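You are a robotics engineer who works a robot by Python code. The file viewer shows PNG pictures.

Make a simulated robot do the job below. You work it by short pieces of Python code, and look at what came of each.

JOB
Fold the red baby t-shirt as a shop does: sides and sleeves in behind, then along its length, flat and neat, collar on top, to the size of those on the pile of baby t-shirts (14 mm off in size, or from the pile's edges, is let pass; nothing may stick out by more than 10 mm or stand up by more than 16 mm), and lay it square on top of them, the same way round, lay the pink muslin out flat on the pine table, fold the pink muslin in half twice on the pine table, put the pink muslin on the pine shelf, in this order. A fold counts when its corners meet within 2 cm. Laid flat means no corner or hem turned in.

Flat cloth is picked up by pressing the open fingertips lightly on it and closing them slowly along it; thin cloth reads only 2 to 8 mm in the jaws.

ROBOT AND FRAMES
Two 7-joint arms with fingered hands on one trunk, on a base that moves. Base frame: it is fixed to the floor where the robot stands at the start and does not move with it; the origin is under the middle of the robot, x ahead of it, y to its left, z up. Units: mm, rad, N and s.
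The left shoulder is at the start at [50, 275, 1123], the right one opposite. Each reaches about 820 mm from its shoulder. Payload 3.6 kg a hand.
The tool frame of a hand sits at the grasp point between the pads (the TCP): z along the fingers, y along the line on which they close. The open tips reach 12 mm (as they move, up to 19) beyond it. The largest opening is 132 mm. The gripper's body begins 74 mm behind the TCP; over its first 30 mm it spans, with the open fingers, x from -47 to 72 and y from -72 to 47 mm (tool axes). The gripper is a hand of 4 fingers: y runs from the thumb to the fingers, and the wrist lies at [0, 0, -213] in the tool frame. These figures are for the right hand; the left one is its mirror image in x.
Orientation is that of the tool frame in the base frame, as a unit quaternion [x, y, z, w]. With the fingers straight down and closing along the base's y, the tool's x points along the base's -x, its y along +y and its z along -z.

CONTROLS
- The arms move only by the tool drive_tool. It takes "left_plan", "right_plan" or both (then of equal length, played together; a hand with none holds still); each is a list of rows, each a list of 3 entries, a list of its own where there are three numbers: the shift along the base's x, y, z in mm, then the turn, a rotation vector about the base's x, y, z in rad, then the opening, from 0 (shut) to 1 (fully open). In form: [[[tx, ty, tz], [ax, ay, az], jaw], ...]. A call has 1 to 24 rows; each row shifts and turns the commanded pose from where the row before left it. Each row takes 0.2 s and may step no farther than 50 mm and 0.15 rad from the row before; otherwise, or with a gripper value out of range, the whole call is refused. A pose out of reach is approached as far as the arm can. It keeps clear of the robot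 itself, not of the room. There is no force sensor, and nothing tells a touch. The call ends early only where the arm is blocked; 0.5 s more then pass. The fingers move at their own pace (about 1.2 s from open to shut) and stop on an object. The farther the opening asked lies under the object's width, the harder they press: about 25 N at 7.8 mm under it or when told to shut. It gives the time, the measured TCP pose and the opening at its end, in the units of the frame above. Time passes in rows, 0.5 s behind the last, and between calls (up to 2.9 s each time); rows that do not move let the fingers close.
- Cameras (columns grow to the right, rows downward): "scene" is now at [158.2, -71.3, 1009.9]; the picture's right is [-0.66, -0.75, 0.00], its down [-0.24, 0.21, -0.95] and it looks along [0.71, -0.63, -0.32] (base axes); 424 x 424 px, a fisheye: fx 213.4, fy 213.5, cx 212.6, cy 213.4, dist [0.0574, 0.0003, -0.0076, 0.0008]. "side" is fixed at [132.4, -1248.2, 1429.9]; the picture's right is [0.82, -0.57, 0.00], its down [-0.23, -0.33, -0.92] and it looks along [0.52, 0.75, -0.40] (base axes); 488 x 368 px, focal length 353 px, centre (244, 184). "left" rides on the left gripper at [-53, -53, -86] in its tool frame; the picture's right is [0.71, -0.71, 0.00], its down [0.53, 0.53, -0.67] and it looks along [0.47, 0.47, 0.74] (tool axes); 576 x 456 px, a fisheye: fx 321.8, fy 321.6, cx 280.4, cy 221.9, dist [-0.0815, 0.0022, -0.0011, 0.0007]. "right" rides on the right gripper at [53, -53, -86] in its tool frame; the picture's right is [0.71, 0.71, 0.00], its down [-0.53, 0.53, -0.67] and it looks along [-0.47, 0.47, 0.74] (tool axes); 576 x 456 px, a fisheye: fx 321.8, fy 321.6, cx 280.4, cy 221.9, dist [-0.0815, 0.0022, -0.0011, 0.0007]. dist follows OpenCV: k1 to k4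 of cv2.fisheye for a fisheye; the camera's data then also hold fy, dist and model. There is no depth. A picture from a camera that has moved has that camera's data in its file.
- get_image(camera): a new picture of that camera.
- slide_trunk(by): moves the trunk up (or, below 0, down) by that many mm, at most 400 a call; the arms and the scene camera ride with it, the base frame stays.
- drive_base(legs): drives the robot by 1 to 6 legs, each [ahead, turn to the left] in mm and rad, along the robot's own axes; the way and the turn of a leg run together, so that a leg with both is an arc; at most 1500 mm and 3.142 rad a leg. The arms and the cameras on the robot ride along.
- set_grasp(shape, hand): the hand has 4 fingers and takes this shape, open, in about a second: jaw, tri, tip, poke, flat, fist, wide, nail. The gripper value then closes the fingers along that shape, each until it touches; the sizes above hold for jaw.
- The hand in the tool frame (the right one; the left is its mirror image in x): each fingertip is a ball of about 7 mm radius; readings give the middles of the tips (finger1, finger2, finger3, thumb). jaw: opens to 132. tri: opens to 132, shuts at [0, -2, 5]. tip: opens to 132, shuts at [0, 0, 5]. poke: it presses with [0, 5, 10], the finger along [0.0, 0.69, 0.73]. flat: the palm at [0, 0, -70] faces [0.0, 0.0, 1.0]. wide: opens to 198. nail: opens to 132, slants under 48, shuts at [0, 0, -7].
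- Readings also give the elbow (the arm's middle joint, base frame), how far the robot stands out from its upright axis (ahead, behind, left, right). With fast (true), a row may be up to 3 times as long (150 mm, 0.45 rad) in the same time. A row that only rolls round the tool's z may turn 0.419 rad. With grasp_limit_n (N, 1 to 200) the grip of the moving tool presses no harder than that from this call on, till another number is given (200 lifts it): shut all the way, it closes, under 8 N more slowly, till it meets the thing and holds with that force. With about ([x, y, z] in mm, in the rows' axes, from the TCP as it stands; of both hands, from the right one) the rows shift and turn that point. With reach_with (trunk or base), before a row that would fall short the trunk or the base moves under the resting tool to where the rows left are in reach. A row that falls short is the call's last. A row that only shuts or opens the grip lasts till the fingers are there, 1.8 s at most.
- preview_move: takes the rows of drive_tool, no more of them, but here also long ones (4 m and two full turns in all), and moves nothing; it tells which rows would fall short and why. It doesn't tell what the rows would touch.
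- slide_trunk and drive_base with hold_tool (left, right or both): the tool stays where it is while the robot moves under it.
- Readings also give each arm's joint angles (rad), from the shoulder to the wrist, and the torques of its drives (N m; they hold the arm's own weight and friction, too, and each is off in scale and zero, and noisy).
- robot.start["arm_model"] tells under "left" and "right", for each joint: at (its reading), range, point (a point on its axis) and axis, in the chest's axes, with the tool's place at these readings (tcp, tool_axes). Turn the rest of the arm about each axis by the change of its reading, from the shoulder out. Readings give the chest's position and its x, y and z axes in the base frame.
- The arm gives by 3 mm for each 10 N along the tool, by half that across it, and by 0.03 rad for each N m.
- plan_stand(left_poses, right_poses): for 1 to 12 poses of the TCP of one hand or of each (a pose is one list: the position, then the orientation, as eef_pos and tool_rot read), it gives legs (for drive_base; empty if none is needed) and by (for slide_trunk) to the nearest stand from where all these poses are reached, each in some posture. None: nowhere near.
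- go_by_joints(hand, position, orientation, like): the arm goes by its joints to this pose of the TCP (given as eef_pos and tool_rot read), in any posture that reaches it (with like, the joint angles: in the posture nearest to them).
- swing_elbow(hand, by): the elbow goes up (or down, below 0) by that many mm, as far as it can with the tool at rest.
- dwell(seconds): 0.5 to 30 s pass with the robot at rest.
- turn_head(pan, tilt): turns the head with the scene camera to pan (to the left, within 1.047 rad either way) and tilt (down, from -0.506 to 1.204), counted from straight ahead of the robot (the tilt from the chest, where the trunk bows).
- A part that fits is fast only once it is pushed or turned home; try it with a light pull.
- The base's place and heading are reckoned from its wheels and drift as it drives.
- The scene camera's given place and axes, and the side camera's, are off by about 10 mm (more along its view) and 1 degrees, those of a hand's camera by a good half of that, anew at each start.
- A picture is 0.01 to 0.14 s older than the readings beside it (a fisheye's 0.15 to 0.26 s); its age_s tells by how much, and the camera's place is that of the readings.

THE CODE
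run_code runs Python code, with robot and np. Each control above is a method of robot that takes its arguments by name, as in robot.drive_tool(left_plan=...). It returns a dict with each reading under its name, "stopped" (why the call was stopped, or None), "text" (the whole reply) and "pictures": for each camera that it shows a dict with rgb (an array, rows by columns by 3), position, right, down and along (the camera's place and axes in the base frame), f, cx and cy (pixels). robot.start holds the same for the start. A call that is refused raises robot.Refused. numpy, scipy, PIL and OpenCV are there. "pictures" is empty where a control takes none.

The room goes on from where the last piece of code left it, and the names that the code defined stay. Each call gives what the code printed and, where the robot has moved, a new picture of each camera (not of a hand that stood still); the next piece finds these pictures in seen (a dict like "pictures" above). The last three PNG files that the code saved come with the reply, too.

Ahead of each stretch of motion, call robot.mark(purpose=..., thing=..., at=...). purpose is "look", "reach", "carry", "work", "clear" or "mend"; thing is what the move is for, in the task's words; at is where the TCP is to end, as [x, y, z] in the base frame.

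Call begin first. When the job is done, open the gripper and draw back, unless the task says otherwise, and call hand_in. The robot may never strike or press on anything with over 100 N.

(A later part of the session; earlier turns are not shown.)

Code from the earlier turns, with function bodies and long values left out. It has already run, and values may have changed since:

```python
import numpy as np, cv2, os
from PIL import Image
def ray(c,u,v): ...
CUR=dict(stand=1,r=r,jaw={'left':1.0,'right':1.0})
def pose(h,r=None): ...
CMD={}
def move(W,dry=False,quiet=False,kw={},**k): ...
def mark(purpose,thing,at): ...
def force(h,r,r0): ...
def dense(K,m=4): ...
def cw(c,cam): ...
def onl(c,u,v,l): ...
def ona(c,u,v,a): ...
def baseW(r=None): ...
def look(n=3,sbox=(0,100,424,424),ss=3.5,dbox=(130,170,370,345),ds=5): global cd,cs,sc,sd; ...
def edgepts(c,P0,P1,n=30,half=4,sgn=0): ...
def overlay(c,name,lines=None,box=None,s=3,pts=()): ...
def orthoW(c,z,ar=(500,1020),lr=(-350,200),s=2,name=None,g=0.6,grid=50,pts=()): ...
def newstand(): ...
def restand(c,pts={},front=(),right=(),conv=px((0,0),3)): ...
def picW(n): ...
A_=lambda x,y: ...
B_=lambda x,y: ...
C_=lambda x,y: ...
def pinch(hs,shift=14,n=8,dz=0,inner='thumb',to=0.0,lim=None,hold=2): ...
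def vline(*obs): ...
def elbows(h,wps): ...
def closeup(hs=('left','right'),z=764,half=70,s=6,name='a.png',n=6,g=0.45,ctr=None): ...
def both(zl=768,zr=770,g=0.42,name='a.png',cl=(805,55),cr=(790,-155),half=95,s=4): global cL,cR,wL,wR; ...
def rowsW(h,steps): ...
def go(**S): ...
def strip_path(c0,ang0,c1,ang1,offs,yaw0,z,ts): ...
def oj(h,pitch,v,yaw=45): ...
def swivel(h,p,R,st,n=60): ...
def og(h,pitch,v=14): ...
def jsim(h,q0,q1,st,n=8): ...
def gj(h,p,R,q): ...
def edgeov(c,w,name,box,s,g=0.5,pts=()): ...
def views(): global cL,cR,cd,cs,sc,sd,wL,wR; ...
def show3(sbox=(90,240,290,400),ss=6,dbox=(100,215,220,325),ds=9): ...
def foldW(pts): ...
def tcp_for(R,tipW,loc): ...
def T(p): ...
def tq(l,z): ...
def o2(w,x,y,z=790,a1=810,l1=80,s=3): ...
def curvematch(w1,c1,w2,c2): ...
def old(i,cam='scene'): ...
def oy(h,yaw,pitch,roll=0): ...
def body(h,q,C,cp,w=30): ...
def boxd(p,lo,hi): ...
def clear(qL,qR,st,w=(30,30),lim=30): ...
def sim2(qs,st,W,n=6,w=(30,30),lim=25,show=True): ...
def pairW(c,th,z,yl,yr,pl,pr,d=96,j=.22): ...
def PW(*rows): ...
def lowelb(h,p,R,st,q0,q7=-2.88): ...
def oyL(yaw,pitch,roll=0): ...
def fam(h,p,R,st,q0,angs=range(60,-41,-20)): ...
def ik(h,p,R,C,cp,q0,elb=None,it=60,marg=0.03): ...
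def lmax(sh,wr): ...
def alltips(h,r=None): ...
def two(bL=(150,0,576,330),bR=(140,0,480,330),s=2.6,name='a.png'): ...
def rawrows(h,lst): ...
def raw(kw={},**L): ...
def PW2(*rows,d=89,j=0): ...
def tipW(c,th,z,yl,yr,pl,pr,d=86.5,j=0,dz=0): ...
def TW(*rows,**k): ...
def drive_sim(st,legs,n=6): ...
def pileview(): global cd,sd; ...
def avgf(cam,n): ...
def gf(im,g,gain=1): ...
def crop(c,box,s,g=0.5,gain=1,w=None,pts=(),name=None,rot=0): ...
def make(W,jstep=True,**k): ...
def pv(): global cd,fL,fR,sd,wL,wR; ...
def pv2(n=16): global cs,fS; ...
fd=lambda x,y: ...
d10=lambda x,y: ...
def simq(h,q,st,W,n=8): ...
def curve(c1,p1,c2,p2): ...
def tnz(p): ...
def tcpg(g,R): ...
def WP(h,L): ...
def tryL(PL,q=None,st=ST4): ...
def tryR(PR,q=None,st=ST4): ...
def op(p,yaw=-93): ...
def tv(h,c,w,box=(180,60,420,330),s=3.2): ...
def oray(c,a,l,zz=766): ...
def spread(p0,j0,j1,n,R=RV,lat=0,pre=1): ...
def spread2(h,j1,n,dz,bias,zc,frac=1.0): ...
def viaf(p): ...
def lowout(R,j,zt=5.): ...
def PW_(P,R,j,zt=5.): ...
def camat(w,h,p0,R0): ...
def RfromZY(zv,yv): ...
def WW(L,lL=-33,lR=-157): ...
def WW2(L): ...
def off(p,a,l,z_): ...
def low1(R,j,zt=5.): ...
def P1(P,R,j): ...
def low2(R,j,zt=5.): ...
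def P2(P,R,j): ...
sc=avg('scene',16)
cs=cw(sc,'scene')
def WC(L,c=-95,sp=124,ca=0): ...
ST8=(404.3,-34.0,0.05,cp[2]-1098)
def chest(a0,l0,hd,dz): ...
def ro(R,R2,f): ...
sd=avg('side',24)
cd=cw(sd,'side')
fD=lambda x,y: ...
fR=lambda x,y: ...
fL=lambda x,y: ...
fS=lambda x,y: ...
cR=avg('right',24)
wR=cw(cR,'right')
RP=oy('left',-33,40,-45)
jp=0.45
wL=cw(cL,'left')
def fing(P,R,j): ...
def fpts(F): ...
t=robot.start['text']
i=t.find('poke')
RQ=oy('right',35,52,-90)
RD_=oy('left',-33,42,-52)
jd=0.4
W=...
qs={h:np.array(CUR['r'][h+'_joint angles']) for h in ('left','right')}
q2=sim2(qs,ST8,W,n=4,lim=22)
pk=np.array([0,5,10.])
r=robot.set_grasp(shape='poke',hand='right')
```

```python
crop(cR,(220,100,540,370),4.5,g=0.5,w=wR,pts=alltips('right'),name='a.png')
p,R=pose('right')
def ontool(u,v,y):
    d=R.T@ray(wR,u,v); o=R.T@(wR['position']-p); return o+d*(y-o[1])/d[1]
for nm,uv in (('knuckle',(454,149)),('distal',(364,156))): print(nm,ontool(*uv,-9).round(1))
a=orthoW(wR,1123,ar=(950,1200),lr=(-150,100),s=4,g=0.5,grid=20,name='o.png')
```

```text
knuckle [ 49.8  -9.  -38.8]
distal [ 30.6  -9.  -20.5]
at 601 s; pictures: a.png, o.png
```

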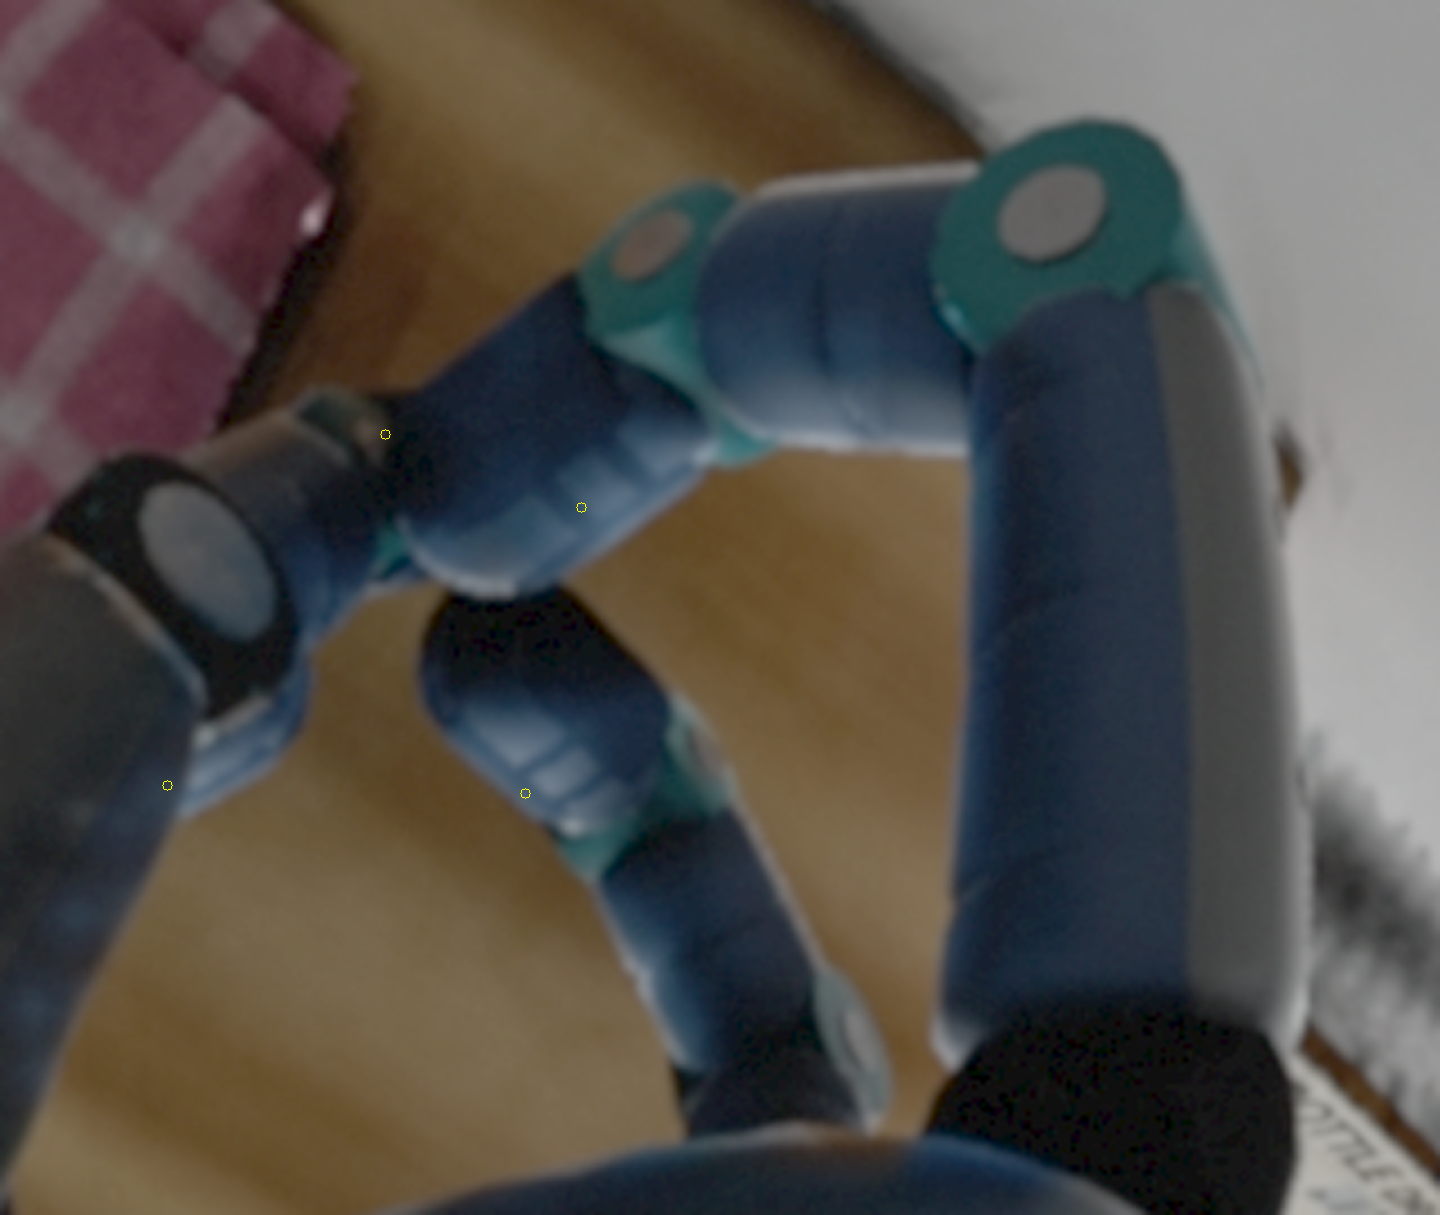

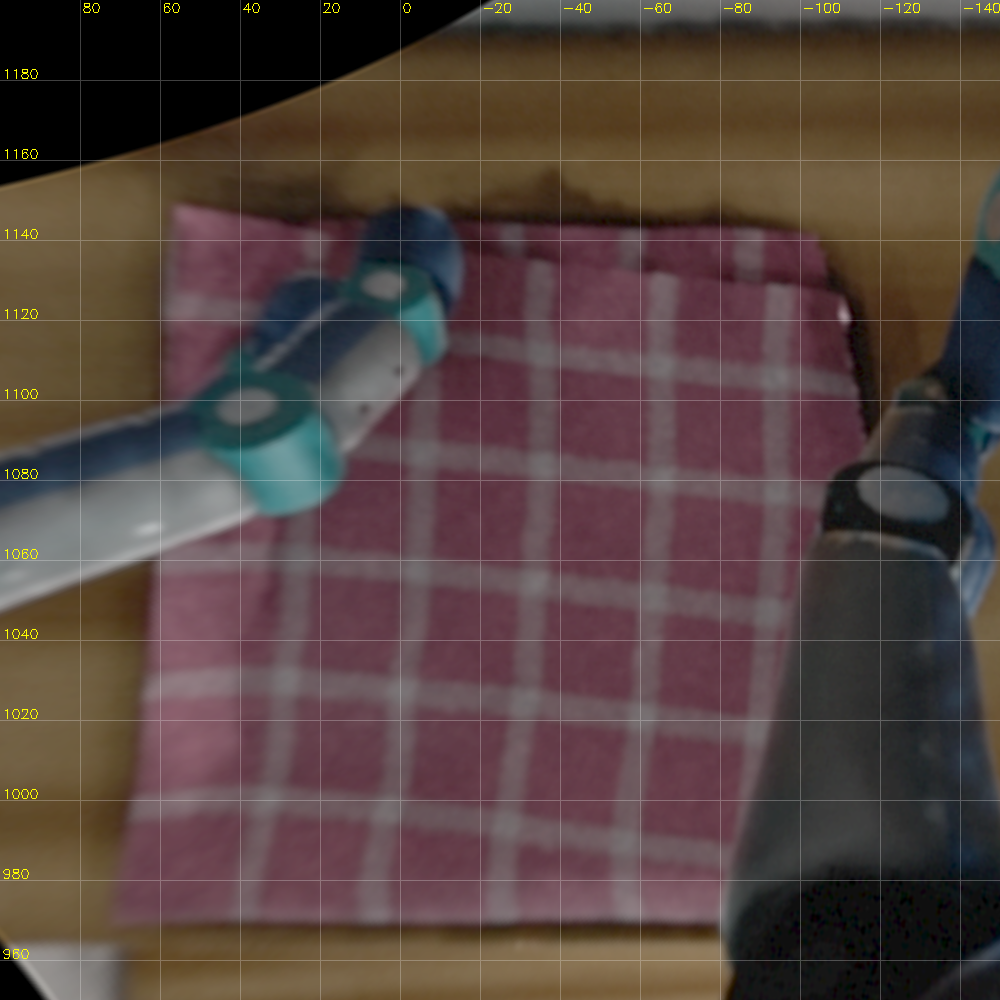

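```python
RQ=oy('right',31,55,-83); tk=np.array([0.3,4.4,3.3])
def PK(P,R=None): 
    R=RQ if R is None else R
    return (np.array(P,float)-R@tk,R,0.5)
W={'left':[P1((1117,6,1146),RD_,jd),P1((1117,6,1142),RD_,jd)],'right':[PK((1128,-92,1166)),PK((1139,-81,1143))]}
qs={h:np.array(CUR['r'][h+'_joint angles']) for h in ('left','right')}
q2=sim2(qs,ST8,{'left':W['left'],'right':[(p,R,0.1) for p,R,j in W['right']]},n=4,lim=22)
mark('reach','pink muslin, lower layer to hold',W['right'][-1][0])
r=move(W,step=25,kw=dict(grasp_limit_n=2)); r0=r
print(np.round(alltips('right'),1),np.round(alltips('left')[1],1))
views()
crop(sc,(120,85,240,160),12,g=0.6,w=cs,pts=alltips('left')+alltips('right'),name='a.png')
crop(sd,(295,100,400,180),10,g=0.6,w=cd,pts=alltips('right'),name='b.png')
a=orthoW(wL,1124,ar=(1050,1190),lr=(-140,70),s=4.5,g=0.45,grid=10)
b=orthoW(wR,1124,ar=(1050,1190),lr=(-140,70),s=4.5,g=0.45,grid=10)
Image.fromarray(np.hstack([a,b])).save('o.png'); print(wL['position'],wR['position'])
```

```text
l [1135.   -1. 1174.] err 0 elb [ 719.  151. 1307.] wr [1001.   86. 1318.] [ 1.3  -0.17  0.47  0.53  0.06 -0.93  2.79]
r [1127.  -89. 1171.] err 0 elb [ 770. -297. 1343.] wr [1021. -153. 1347.] [ 1.35  0.33 -0.93  0.71 -2.    1.01 -0.58]
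      {'Lfing-shelf': 16, 'Lfing-wallB': 20, 'Rcam-wallB': 22}
l [1135.   -1. 1170.] err 0 elb [ 719.  151. 1307.] wr [1001.   86. 1314.] [ 1.29 -0.17  0.47  0.52  0.06 -0.92  2.78]
r [1138.  -78. 1148.] err 0 elb [ 766. -252. 1345.] wr [1032. -142. 1324.] [ 1.39  0.2  -0.91  0.42 -1.96  0.93 -0.73]
      {'Lfing-shelf': 12, 'Rcam-wallB': 11, 'Lfing-Rfing': 13, 'Rfing-shelf': 8, 'Rfing-wallB': 16, 'Lfing-wallB': 22}
t 603.1 stopped None
left tcp [1135.1   -1.4 1169.6] z [ 0.62 -0.4  -0.67] y [-0.62  0.26 -0.74] w 52.2 elb [ 719.  152. 1318.] q [ 1.33 -0.15  0.48  0.45  0.07 -0.89  2.78]
    tips [[0.2, 32.9, 5.2], [0.4, -32.8, 6.0]] tq [15.5   3.   -0.64  4.36  0.09  0.44  0.05]
right tcp [1137.7  -78.3 1145.5] z [ 0.49  0.3  -0.82] y [-0.23 -0.86 -0.45] w 0.0 elb [ 755. -221. 1360.] q [ 1.46  0.1  -0.85  0.17 -1.91  0.88 -0.89]
    tips [[0.0, 18.7, -27.9], [0.3, 0.5, 5.1]] tq [17.07  4.29  1.94  2.32  0.08 -0.23 -0.01]
[[1141.   -95.1 1174.7]
 [1119.6 -102.7 1159.8]
 [1108.6  -78.5 1161.4]
 [1140.4  -77.4 1141.2]] [1117.7    4.9 1141.9]
[1134.9    68.11 1264.87] [1142.03  -78.47 1257.25]
at 603 s; pictures: scene, right, left, side, a.png, b.png, o.png
```

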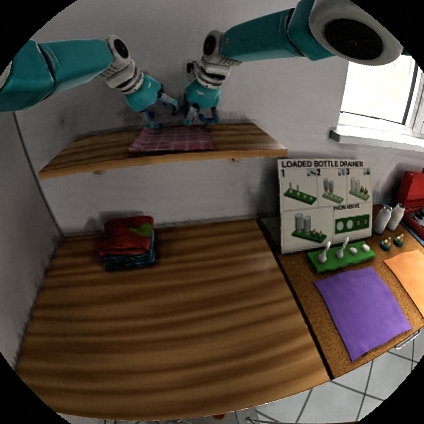

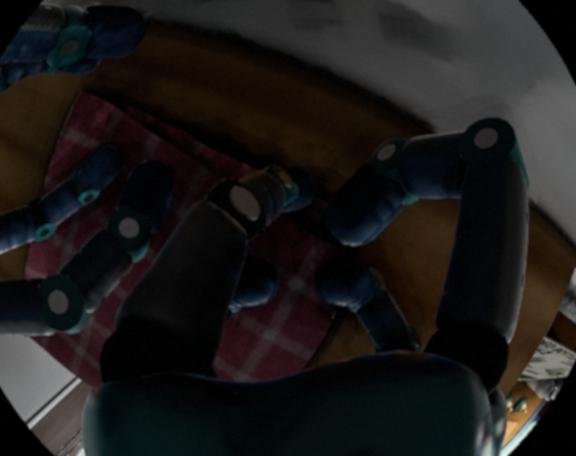

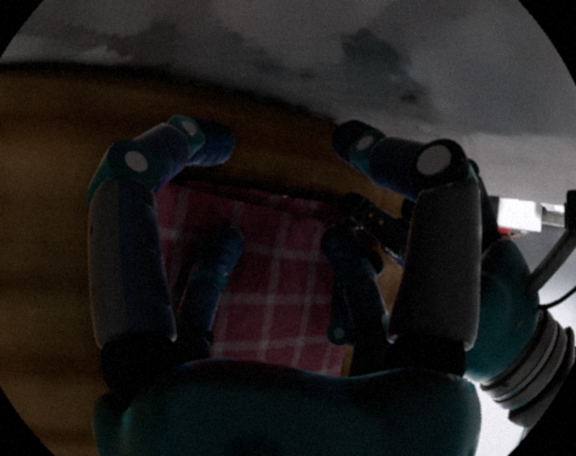

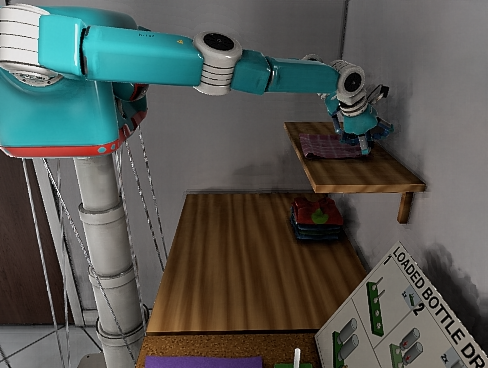

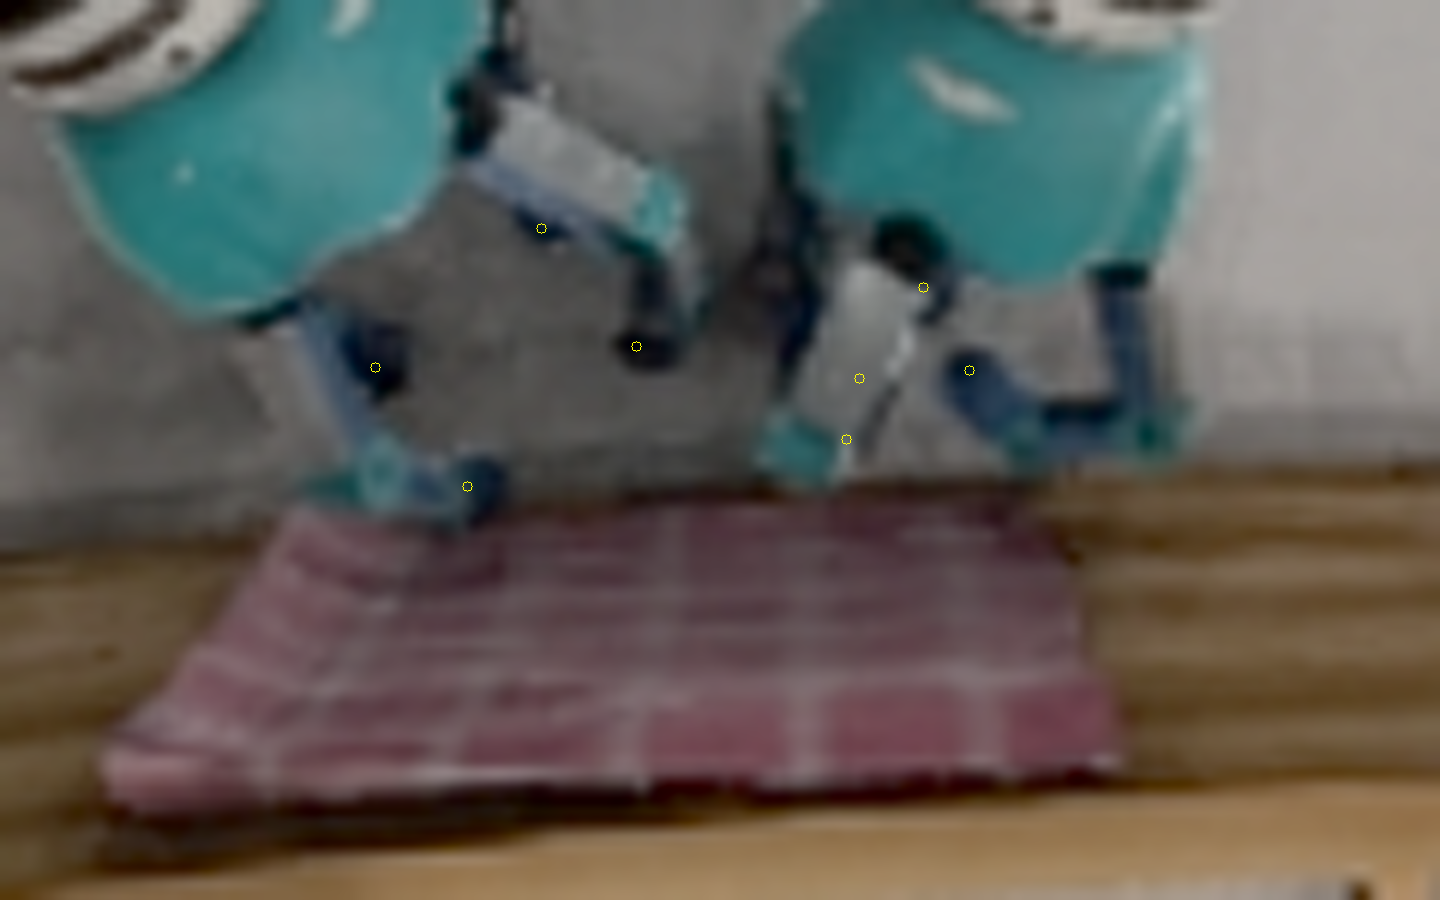

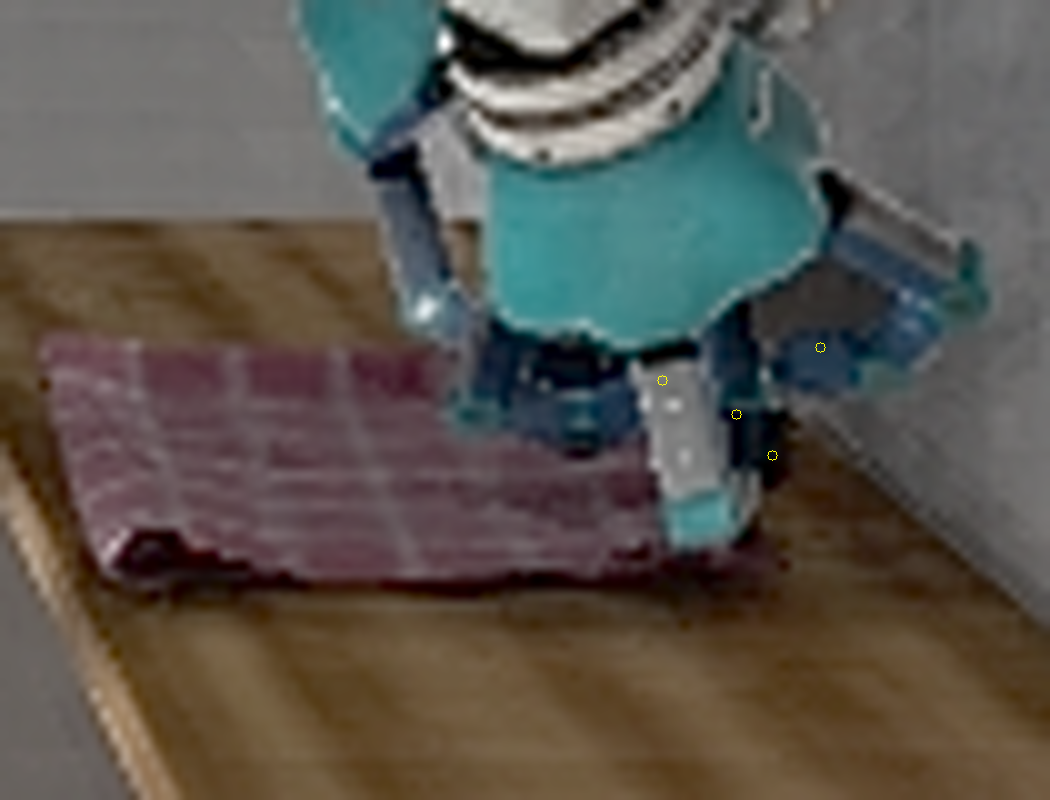

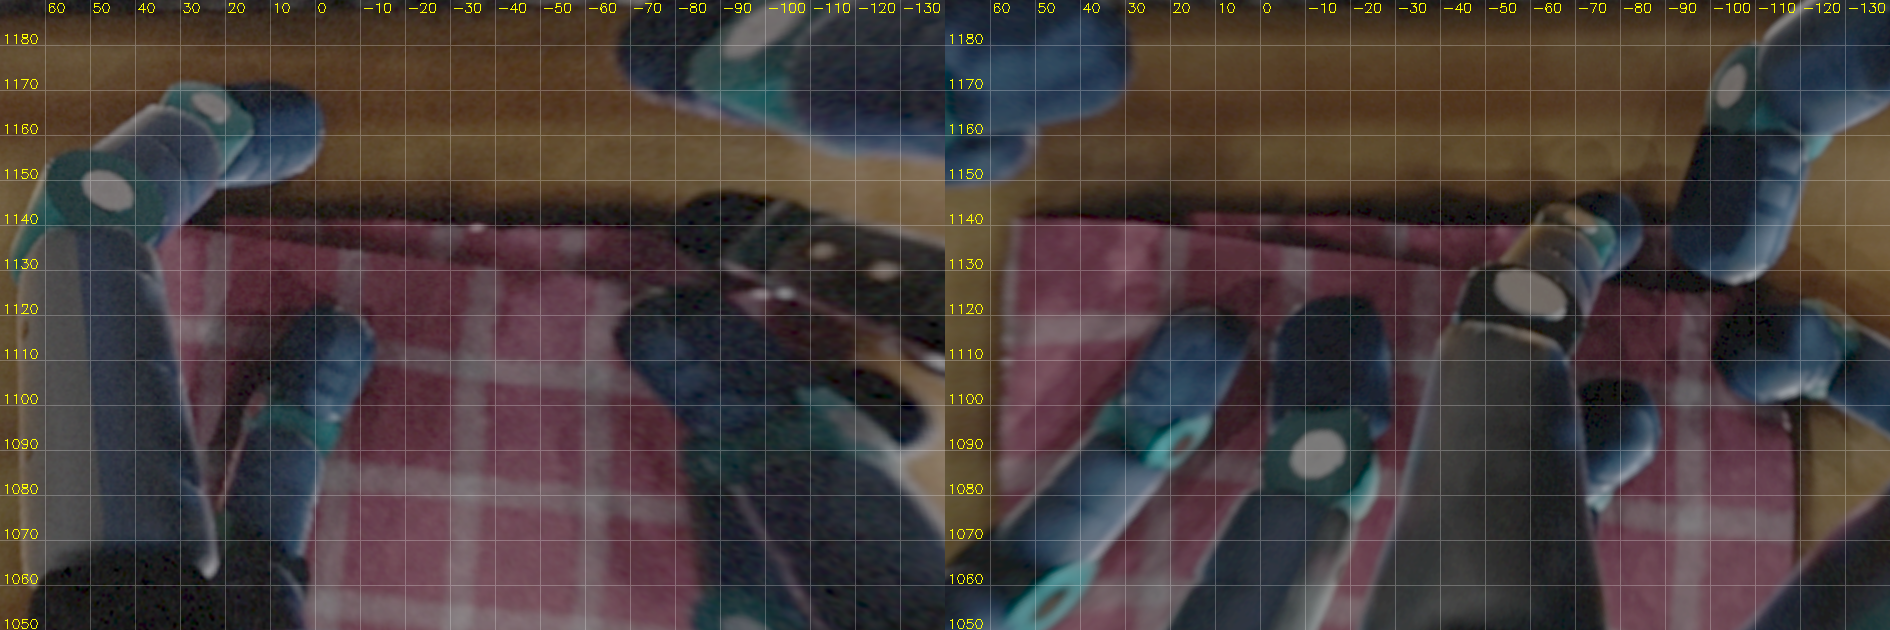

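```python
pr0=CMD['right'][0].copy(); Rr=CMD['right'][1]
Lr=[(off(pr0,-2,0,-4),Rr,0.5),(off(pr0,-3,0,-7.5),Rr,0.5),(off(pr0,-3,0,-9.5),Rr,0.5),(off(pr0,-3,0,-9.5),Rr,0.5)]
Ll=[P1((1117,6,1139),RD_,jd),P1((1117,6,1136),RD_,jd),P1((1117,6,1134),RD_,jd),P1((1117,6,1134),RD_,jd)]
mark('work','pink muslin, hold the lower layer',Lr[-1][0])
r=raw(left=Ll,right=Lr,kw=dict(grasp_limit_n=2))
print(force('left',r,r0).round(1),force('right',r,r0).round(1))
print(np.round(alltips('right')[3],1),np.round(alltips('left')[1],1), r['right_fingertips'], r['left_fingertips'])
def look2():
    views()
    crop(sc,(120,100,240,160),12,g=0.6,w=cs,name='a.png')
    a=orthoW(wL,1124,ar=(1020,1170),lr=(-130,80),s=4.5,g=0.45,grid=10)
    b=orthoW(wR,1124,ar=(1020,1170),lr=(-130,80),s=4.5,g=0.45,grid=10)
    Image.fromarray(np.hstack([a,b])).save('o.png'); print(wL['position'],wR['position'])
look2()
```

```text
t 604.4 stopped None
left tcp [1135.    -1.1 1162.3] z [ 0.62 -0.4  -0.67] y [-0.62  0.26 -0.74] w 52.2 elb [ 720.  156. 1317.] q [ 1.32 -0.13  0.37  0.42  0.15 -0.85  2.8 ]
    tips [[0.2, 32.9, 5.2], [0.4, -32.8, 6.0]] tq [15.47  2.49 -0.45  4.45  0.09  0.43  0.01]
right tcp [1135.7  -77.9 1137.1] z [ 0.49  0.3  -0.82] y [-0.23 -0.86 -0.45] w 0.0 elb [ 758. -236. 1348.] q [ 1.41  0.13 -0.86  0.29 -1.96  0.89 -0.81]
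    tips [[0.0, 18.7, -27.9], [0.3, 0.5, 5.1]] tq [17.33  3.66  2.81  1.68  0.1  -0.34 -0.09]
[-0.4  0.7  0.2] [-0.4 -0.6  0.2]
[1138.3  -77.  1132.8] [1117.6    5.2 1134.6] [[20.0, 0.4, -27.2], [0.0, 18.7, -27.9], [-18.7, -0.3, -27.4], [0.3, 0.5, 5.1]] [[-32.7, 1.0, 4.6], [0.2, 32.9, 5.2], [32.7, -0.1, 6.6], [0.4, -32.8, 6.0]]
[1134.73   68.36 1257.26] [1139.87  -78.13 1248.55]
at 604 s; pictures: scene, right, left, side, a.png, o.png
```

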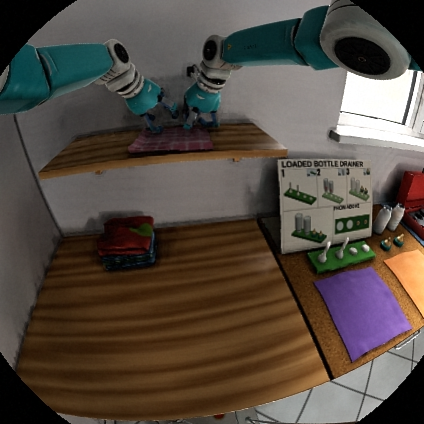

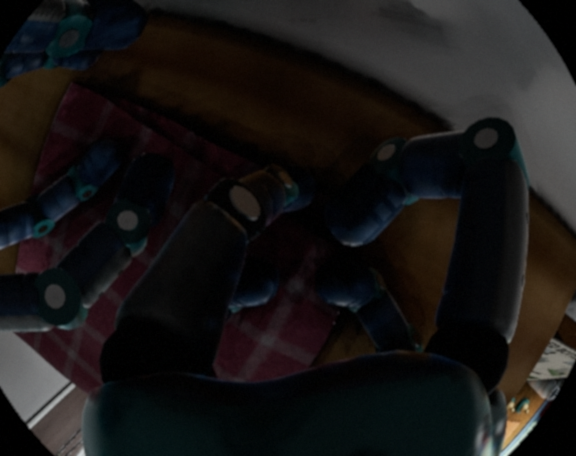

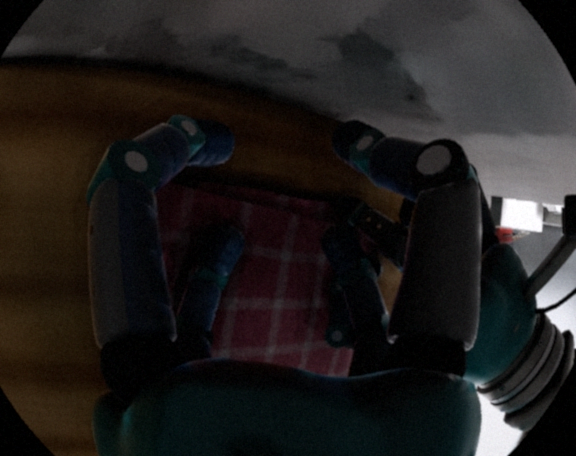

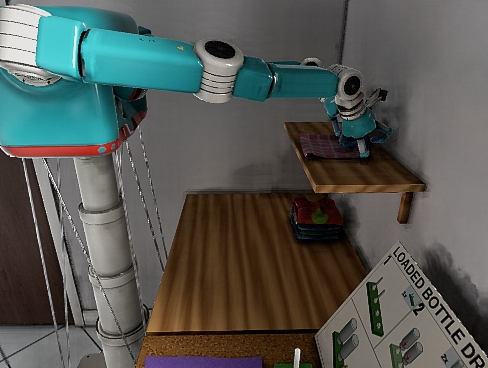

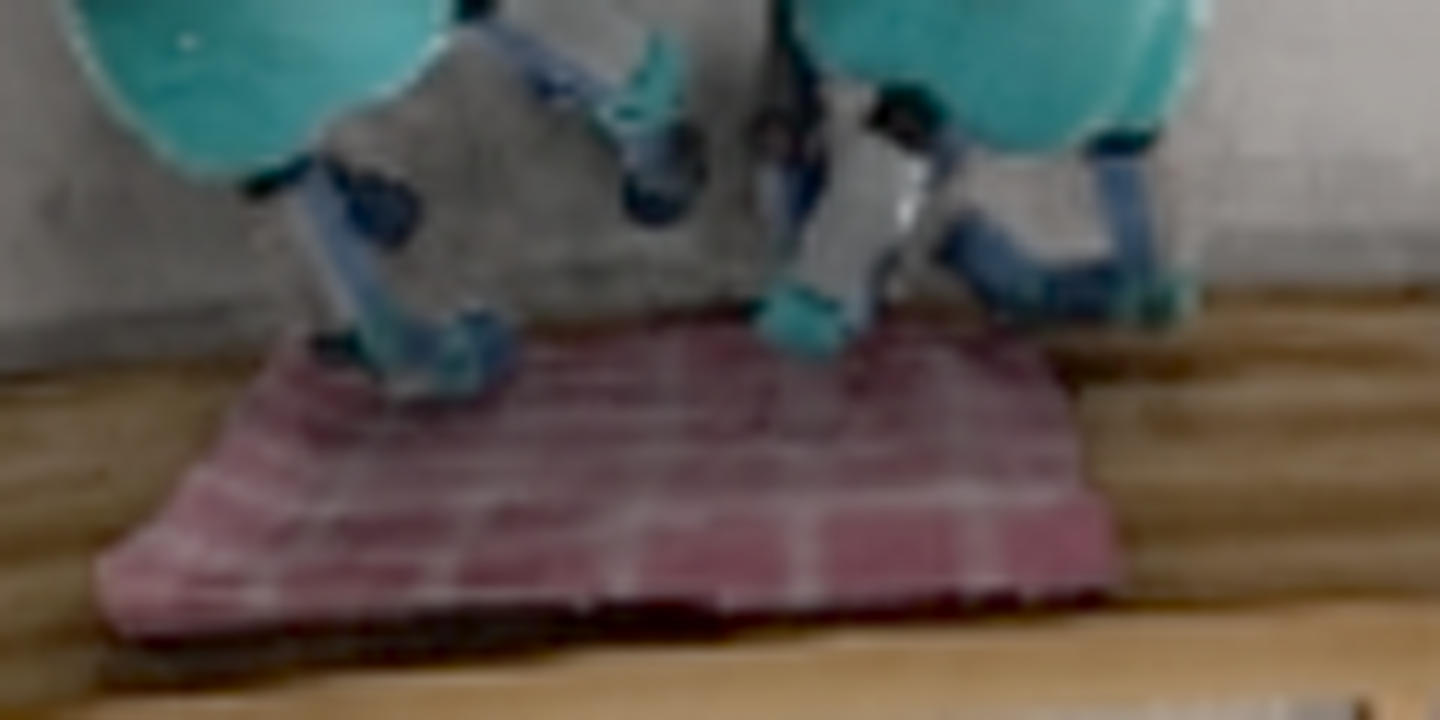

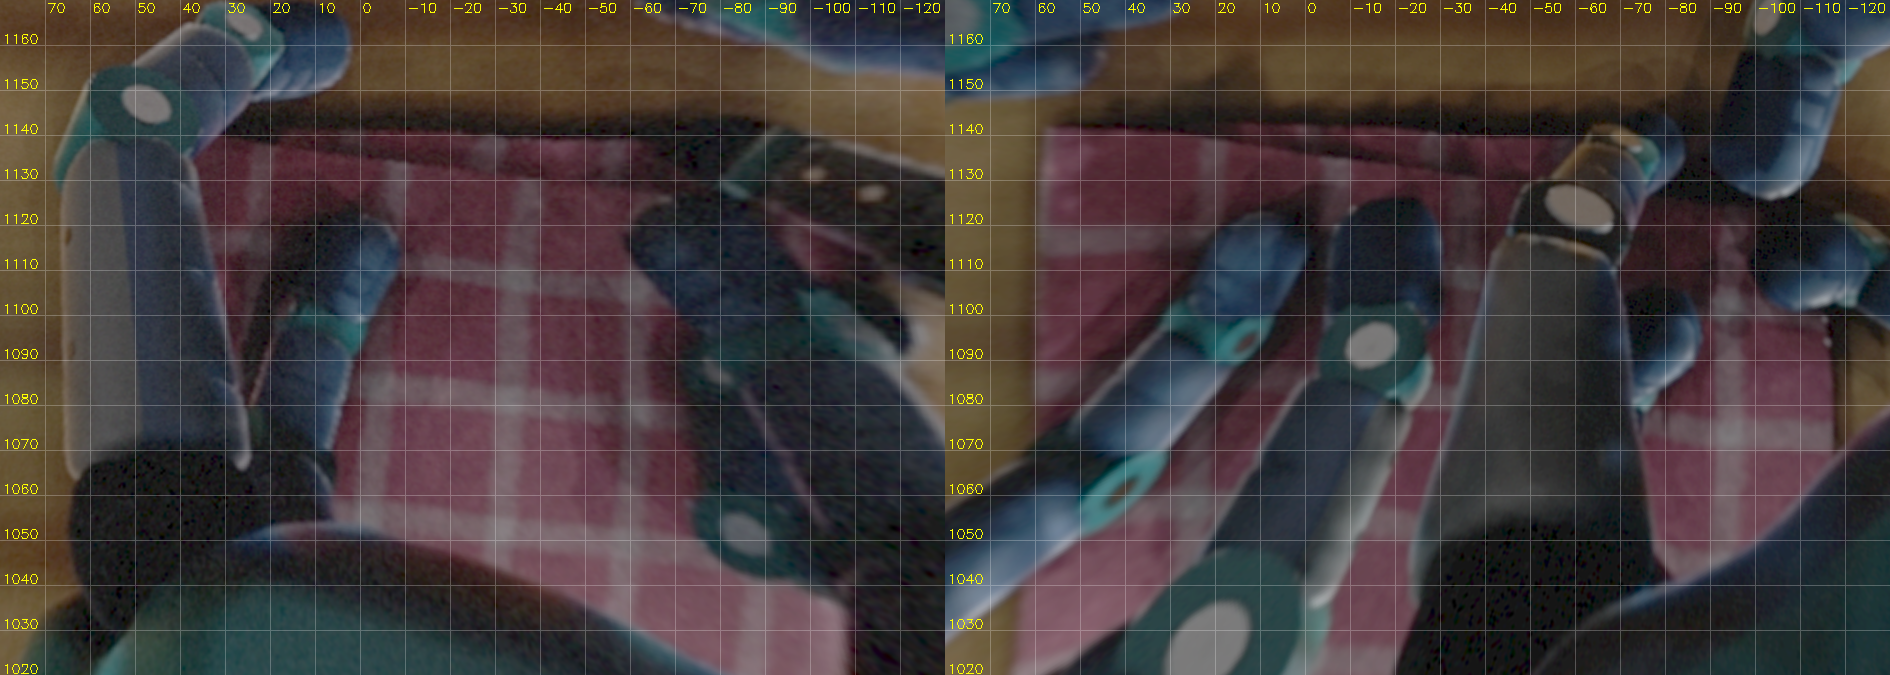

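```python
r1=r
Lr=[(off(pr0,-3.5,0,-12),Rr,0.5),(off(pr0,-3.5,0,-13.5),Rr,0.5)]
Ll=[P1((1117,6,1132),RD_,jd),P1((1117,6,1131),RD_,jd)]
r=raw(left=Ll,right=Lr,kw=dict(grasp_limit_n=2))
print(force('left',r,r1).round(1),force('right',r,r1).round(1))
print(np.round(alltips('right')[3],1),np.round(alltips('left')[1],1), r['right_fingertips'], r['left_fingertips'])
look2()
```

```text
t 605.3 stopped None
left tcp [1134.6   -0.7 1158.8] z [ 0.62 -0.4  -0.67] y [-0.62  0.26 -0.74] w 52.2 elb [ 720.  156. 1317.] q [ 1.32 -0.13  0.38  0.41  0.16 -0.85  2.8 ]
    tips [[0.2, 32.9, 5.2], [0.4, -32.8, 6.0]] tq [15.05  2.27 -0.41  4.61  0.06  0.4   0.04]
right tcp [1135.1  -77.7 1133.6] z [ 0.49  0.3  -0.82] y [-0.23 -0.86 -0.45] w 0.0 elb [ 757. -234. 1347.] q [ 1.41  0.13 -0.85  0.27 -1.96  0.88 -0.83]
    tips [[0.0, 18.7, -27.9], [0.3, 0.5, 5.1]] tq [16.19  4.16  2.49  1.97  0.03 -0.11 -0.01]
[-0.8  0.4  0.7] [0.2 0.6 1.1]
[1137.7  -76.8 1129.3] [1117.2    5.6 1131.1] [[20.0, 0.4, -27.2], [0.0, 18.7, -27.9], [-18.7, -0.3, -27.4], [0.3, 0.5, 5.1]] [[-32.7, 1.0, 4.6], [0.2, 32.9, 5.2], [32.7, -0.1, 6.6], [0.4, -32.8, 6.0]]
[1134.34   68.58 1253.96] [1139.39  -77.98 1245.14]
at 605 s; pictures: scene, right, left, side, a.png, o.png
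```

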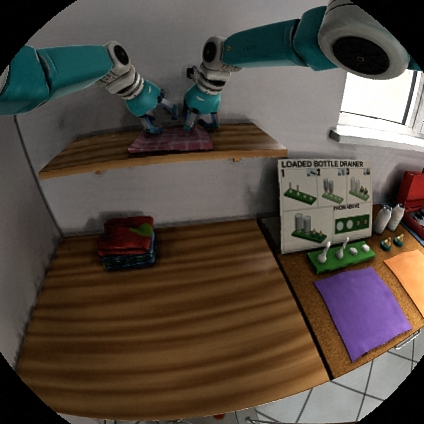

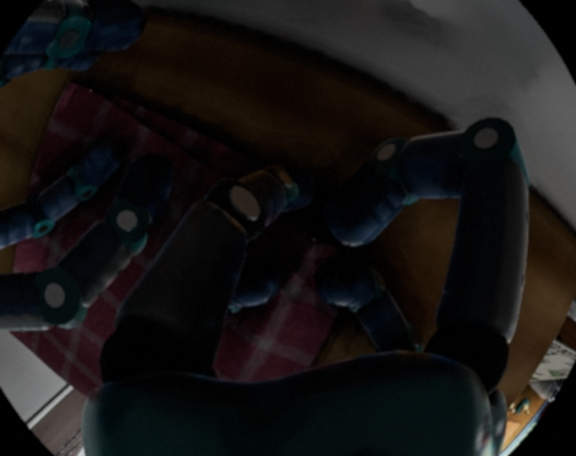

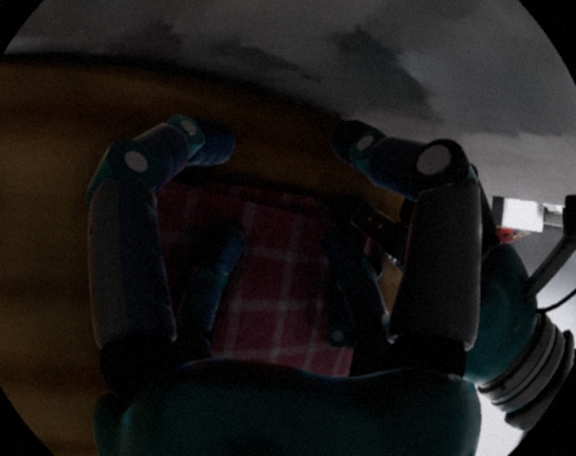

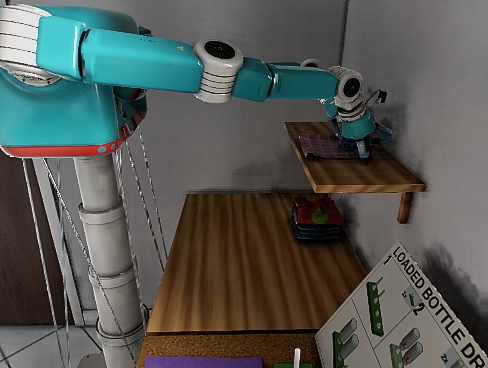

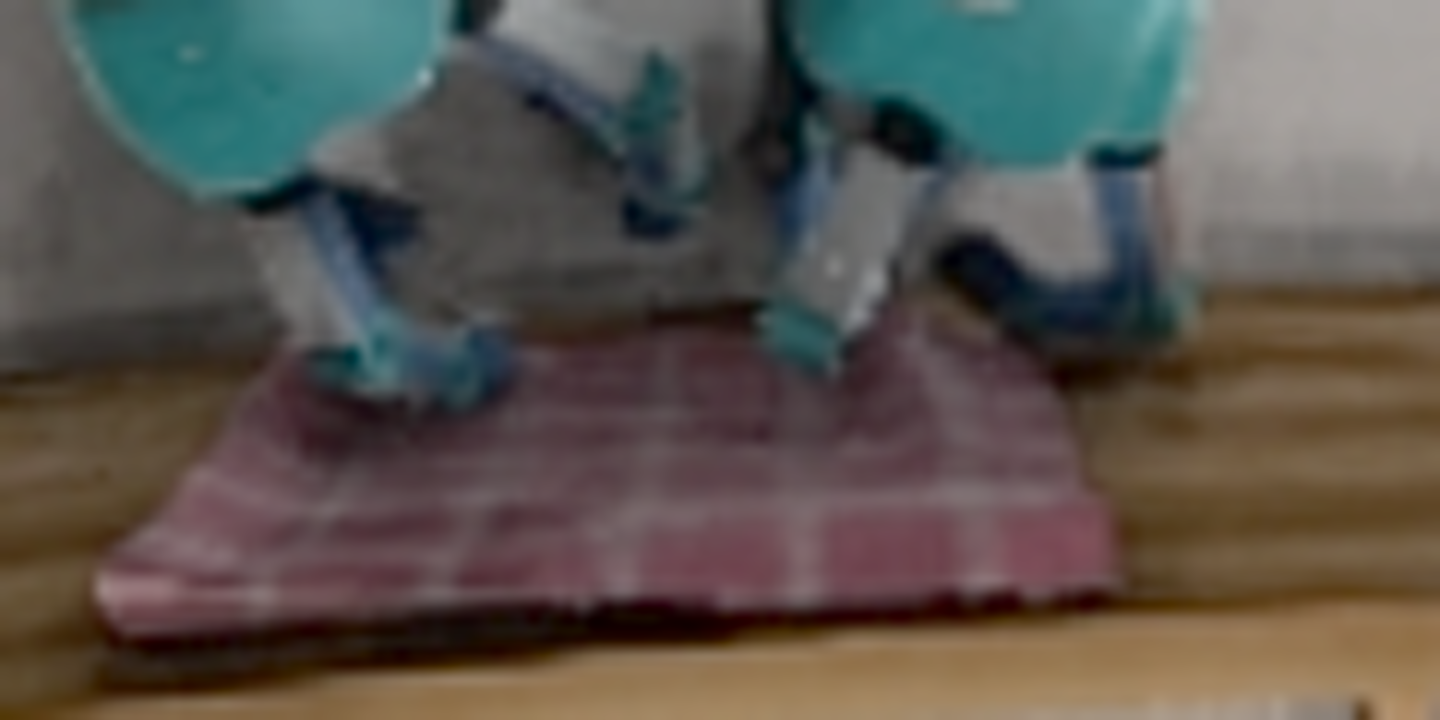

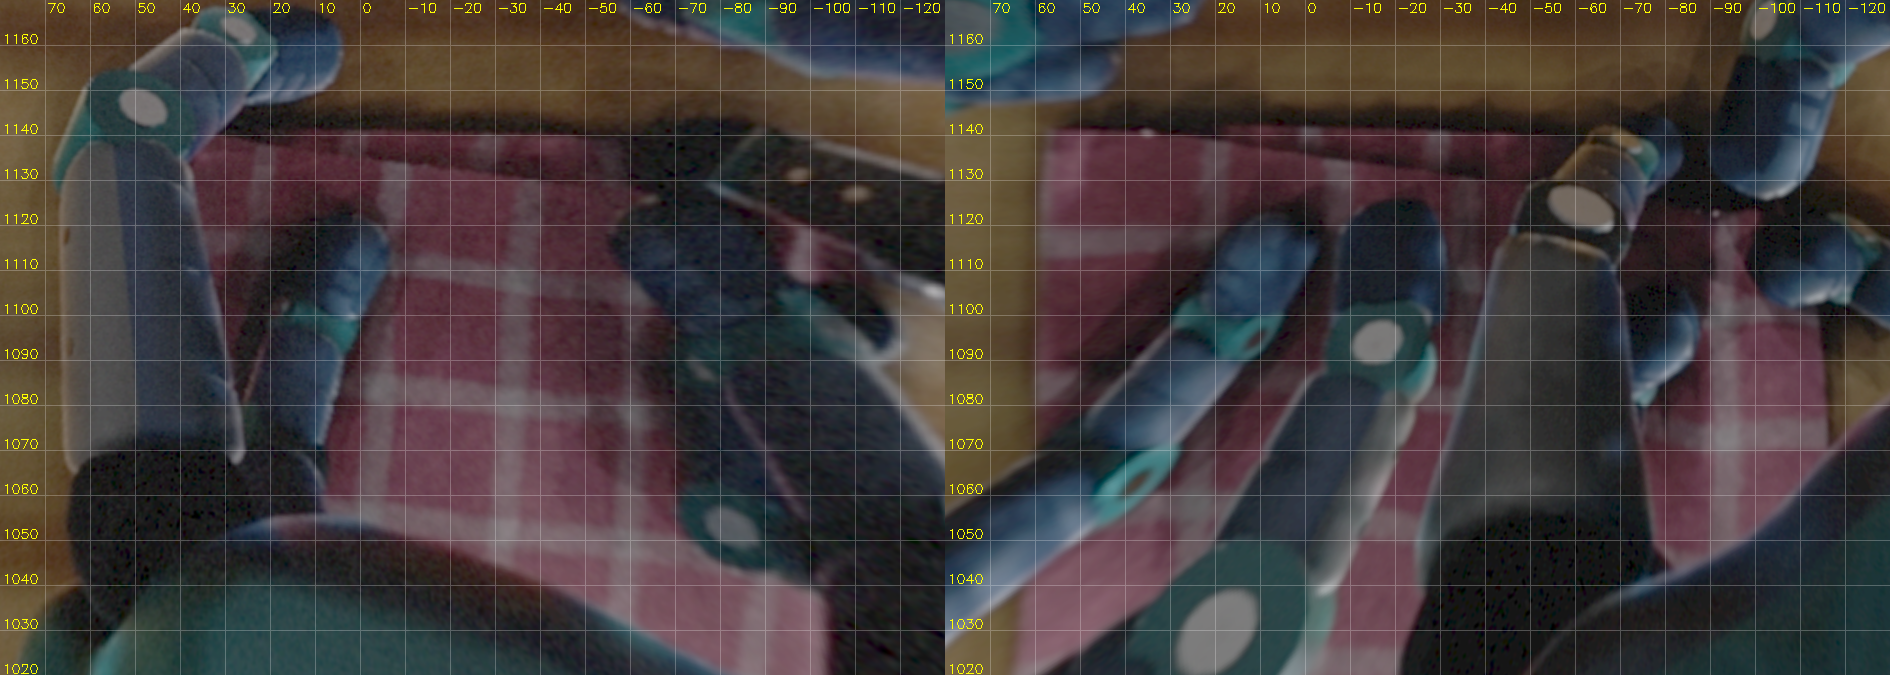

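```python
pin=(off(pr0,-3.5,0,-15.5),Rr,0.5)
Lr=[pin]*5
Ll=[P1((1117,6,1131),RD_,jd),P1((1117,6,1130.3),RD_,jd),P1((1117.3,8.5,1130.3),RD_,jd),P1((1117.6,11.5,1130.3),RD_,jd),P1((1118,14,1130.3),RD_,jd)]
mark('work','pink muslin, square the top layer',Ll[-1][0])
r=raw(left=Ll,right=Lr,kw=dict(grasp_limit_n=2))
print(force('left',r,r1).round(1),force('right',r,r1).round(1))
print(np.round(alltips('right')[3],1),np.round(alltips('left')[1],1))
look2()
```

```text
t 606.7 stopped None
left tcp [1135.8    7.1 1158.4] z [ 0.62 -0.4  -0.67] y [-0.62  0.26 -0.74] w 52.5 elb [ 721.  160. 1316.] q [ 1.31 -0.12  0.38  0.41  0.17 -0.85  2.78]
    tips [[0.2, 32.9, 5.2], [0.4, -32.8, 6.0]] tq [14.99  3.14 -0.28  4.5   0.12  0.37 -0.03]
right tcp [1135.   -78.1 1132.9] z [ 0.49  0.3  -0.82] y [-0.23 -0.86 -0.45] w 0.0 elb [ 755. -224. 1352.] q [ 1.42  0.09 -0.76  0.2  -2.01  0.87 -0.88]
    tips [[0.0, 18.7, -27.9], [0.3, 0.5, 5.1]] tq [14.18  3.37  1.96  1.37  0.13  0.13 -0.03]
[ 0.2 -1.   0.2] [-1.2 -0.2  4.7]
[1137.6  -77.1 1128.6] [1118.4   13.4 1130.7]
[1135.68   76.67 1253.46] [1139.17  -78.02 1244.63]
at 607 s; pictures: scene, left, side, a.png, o.png
```

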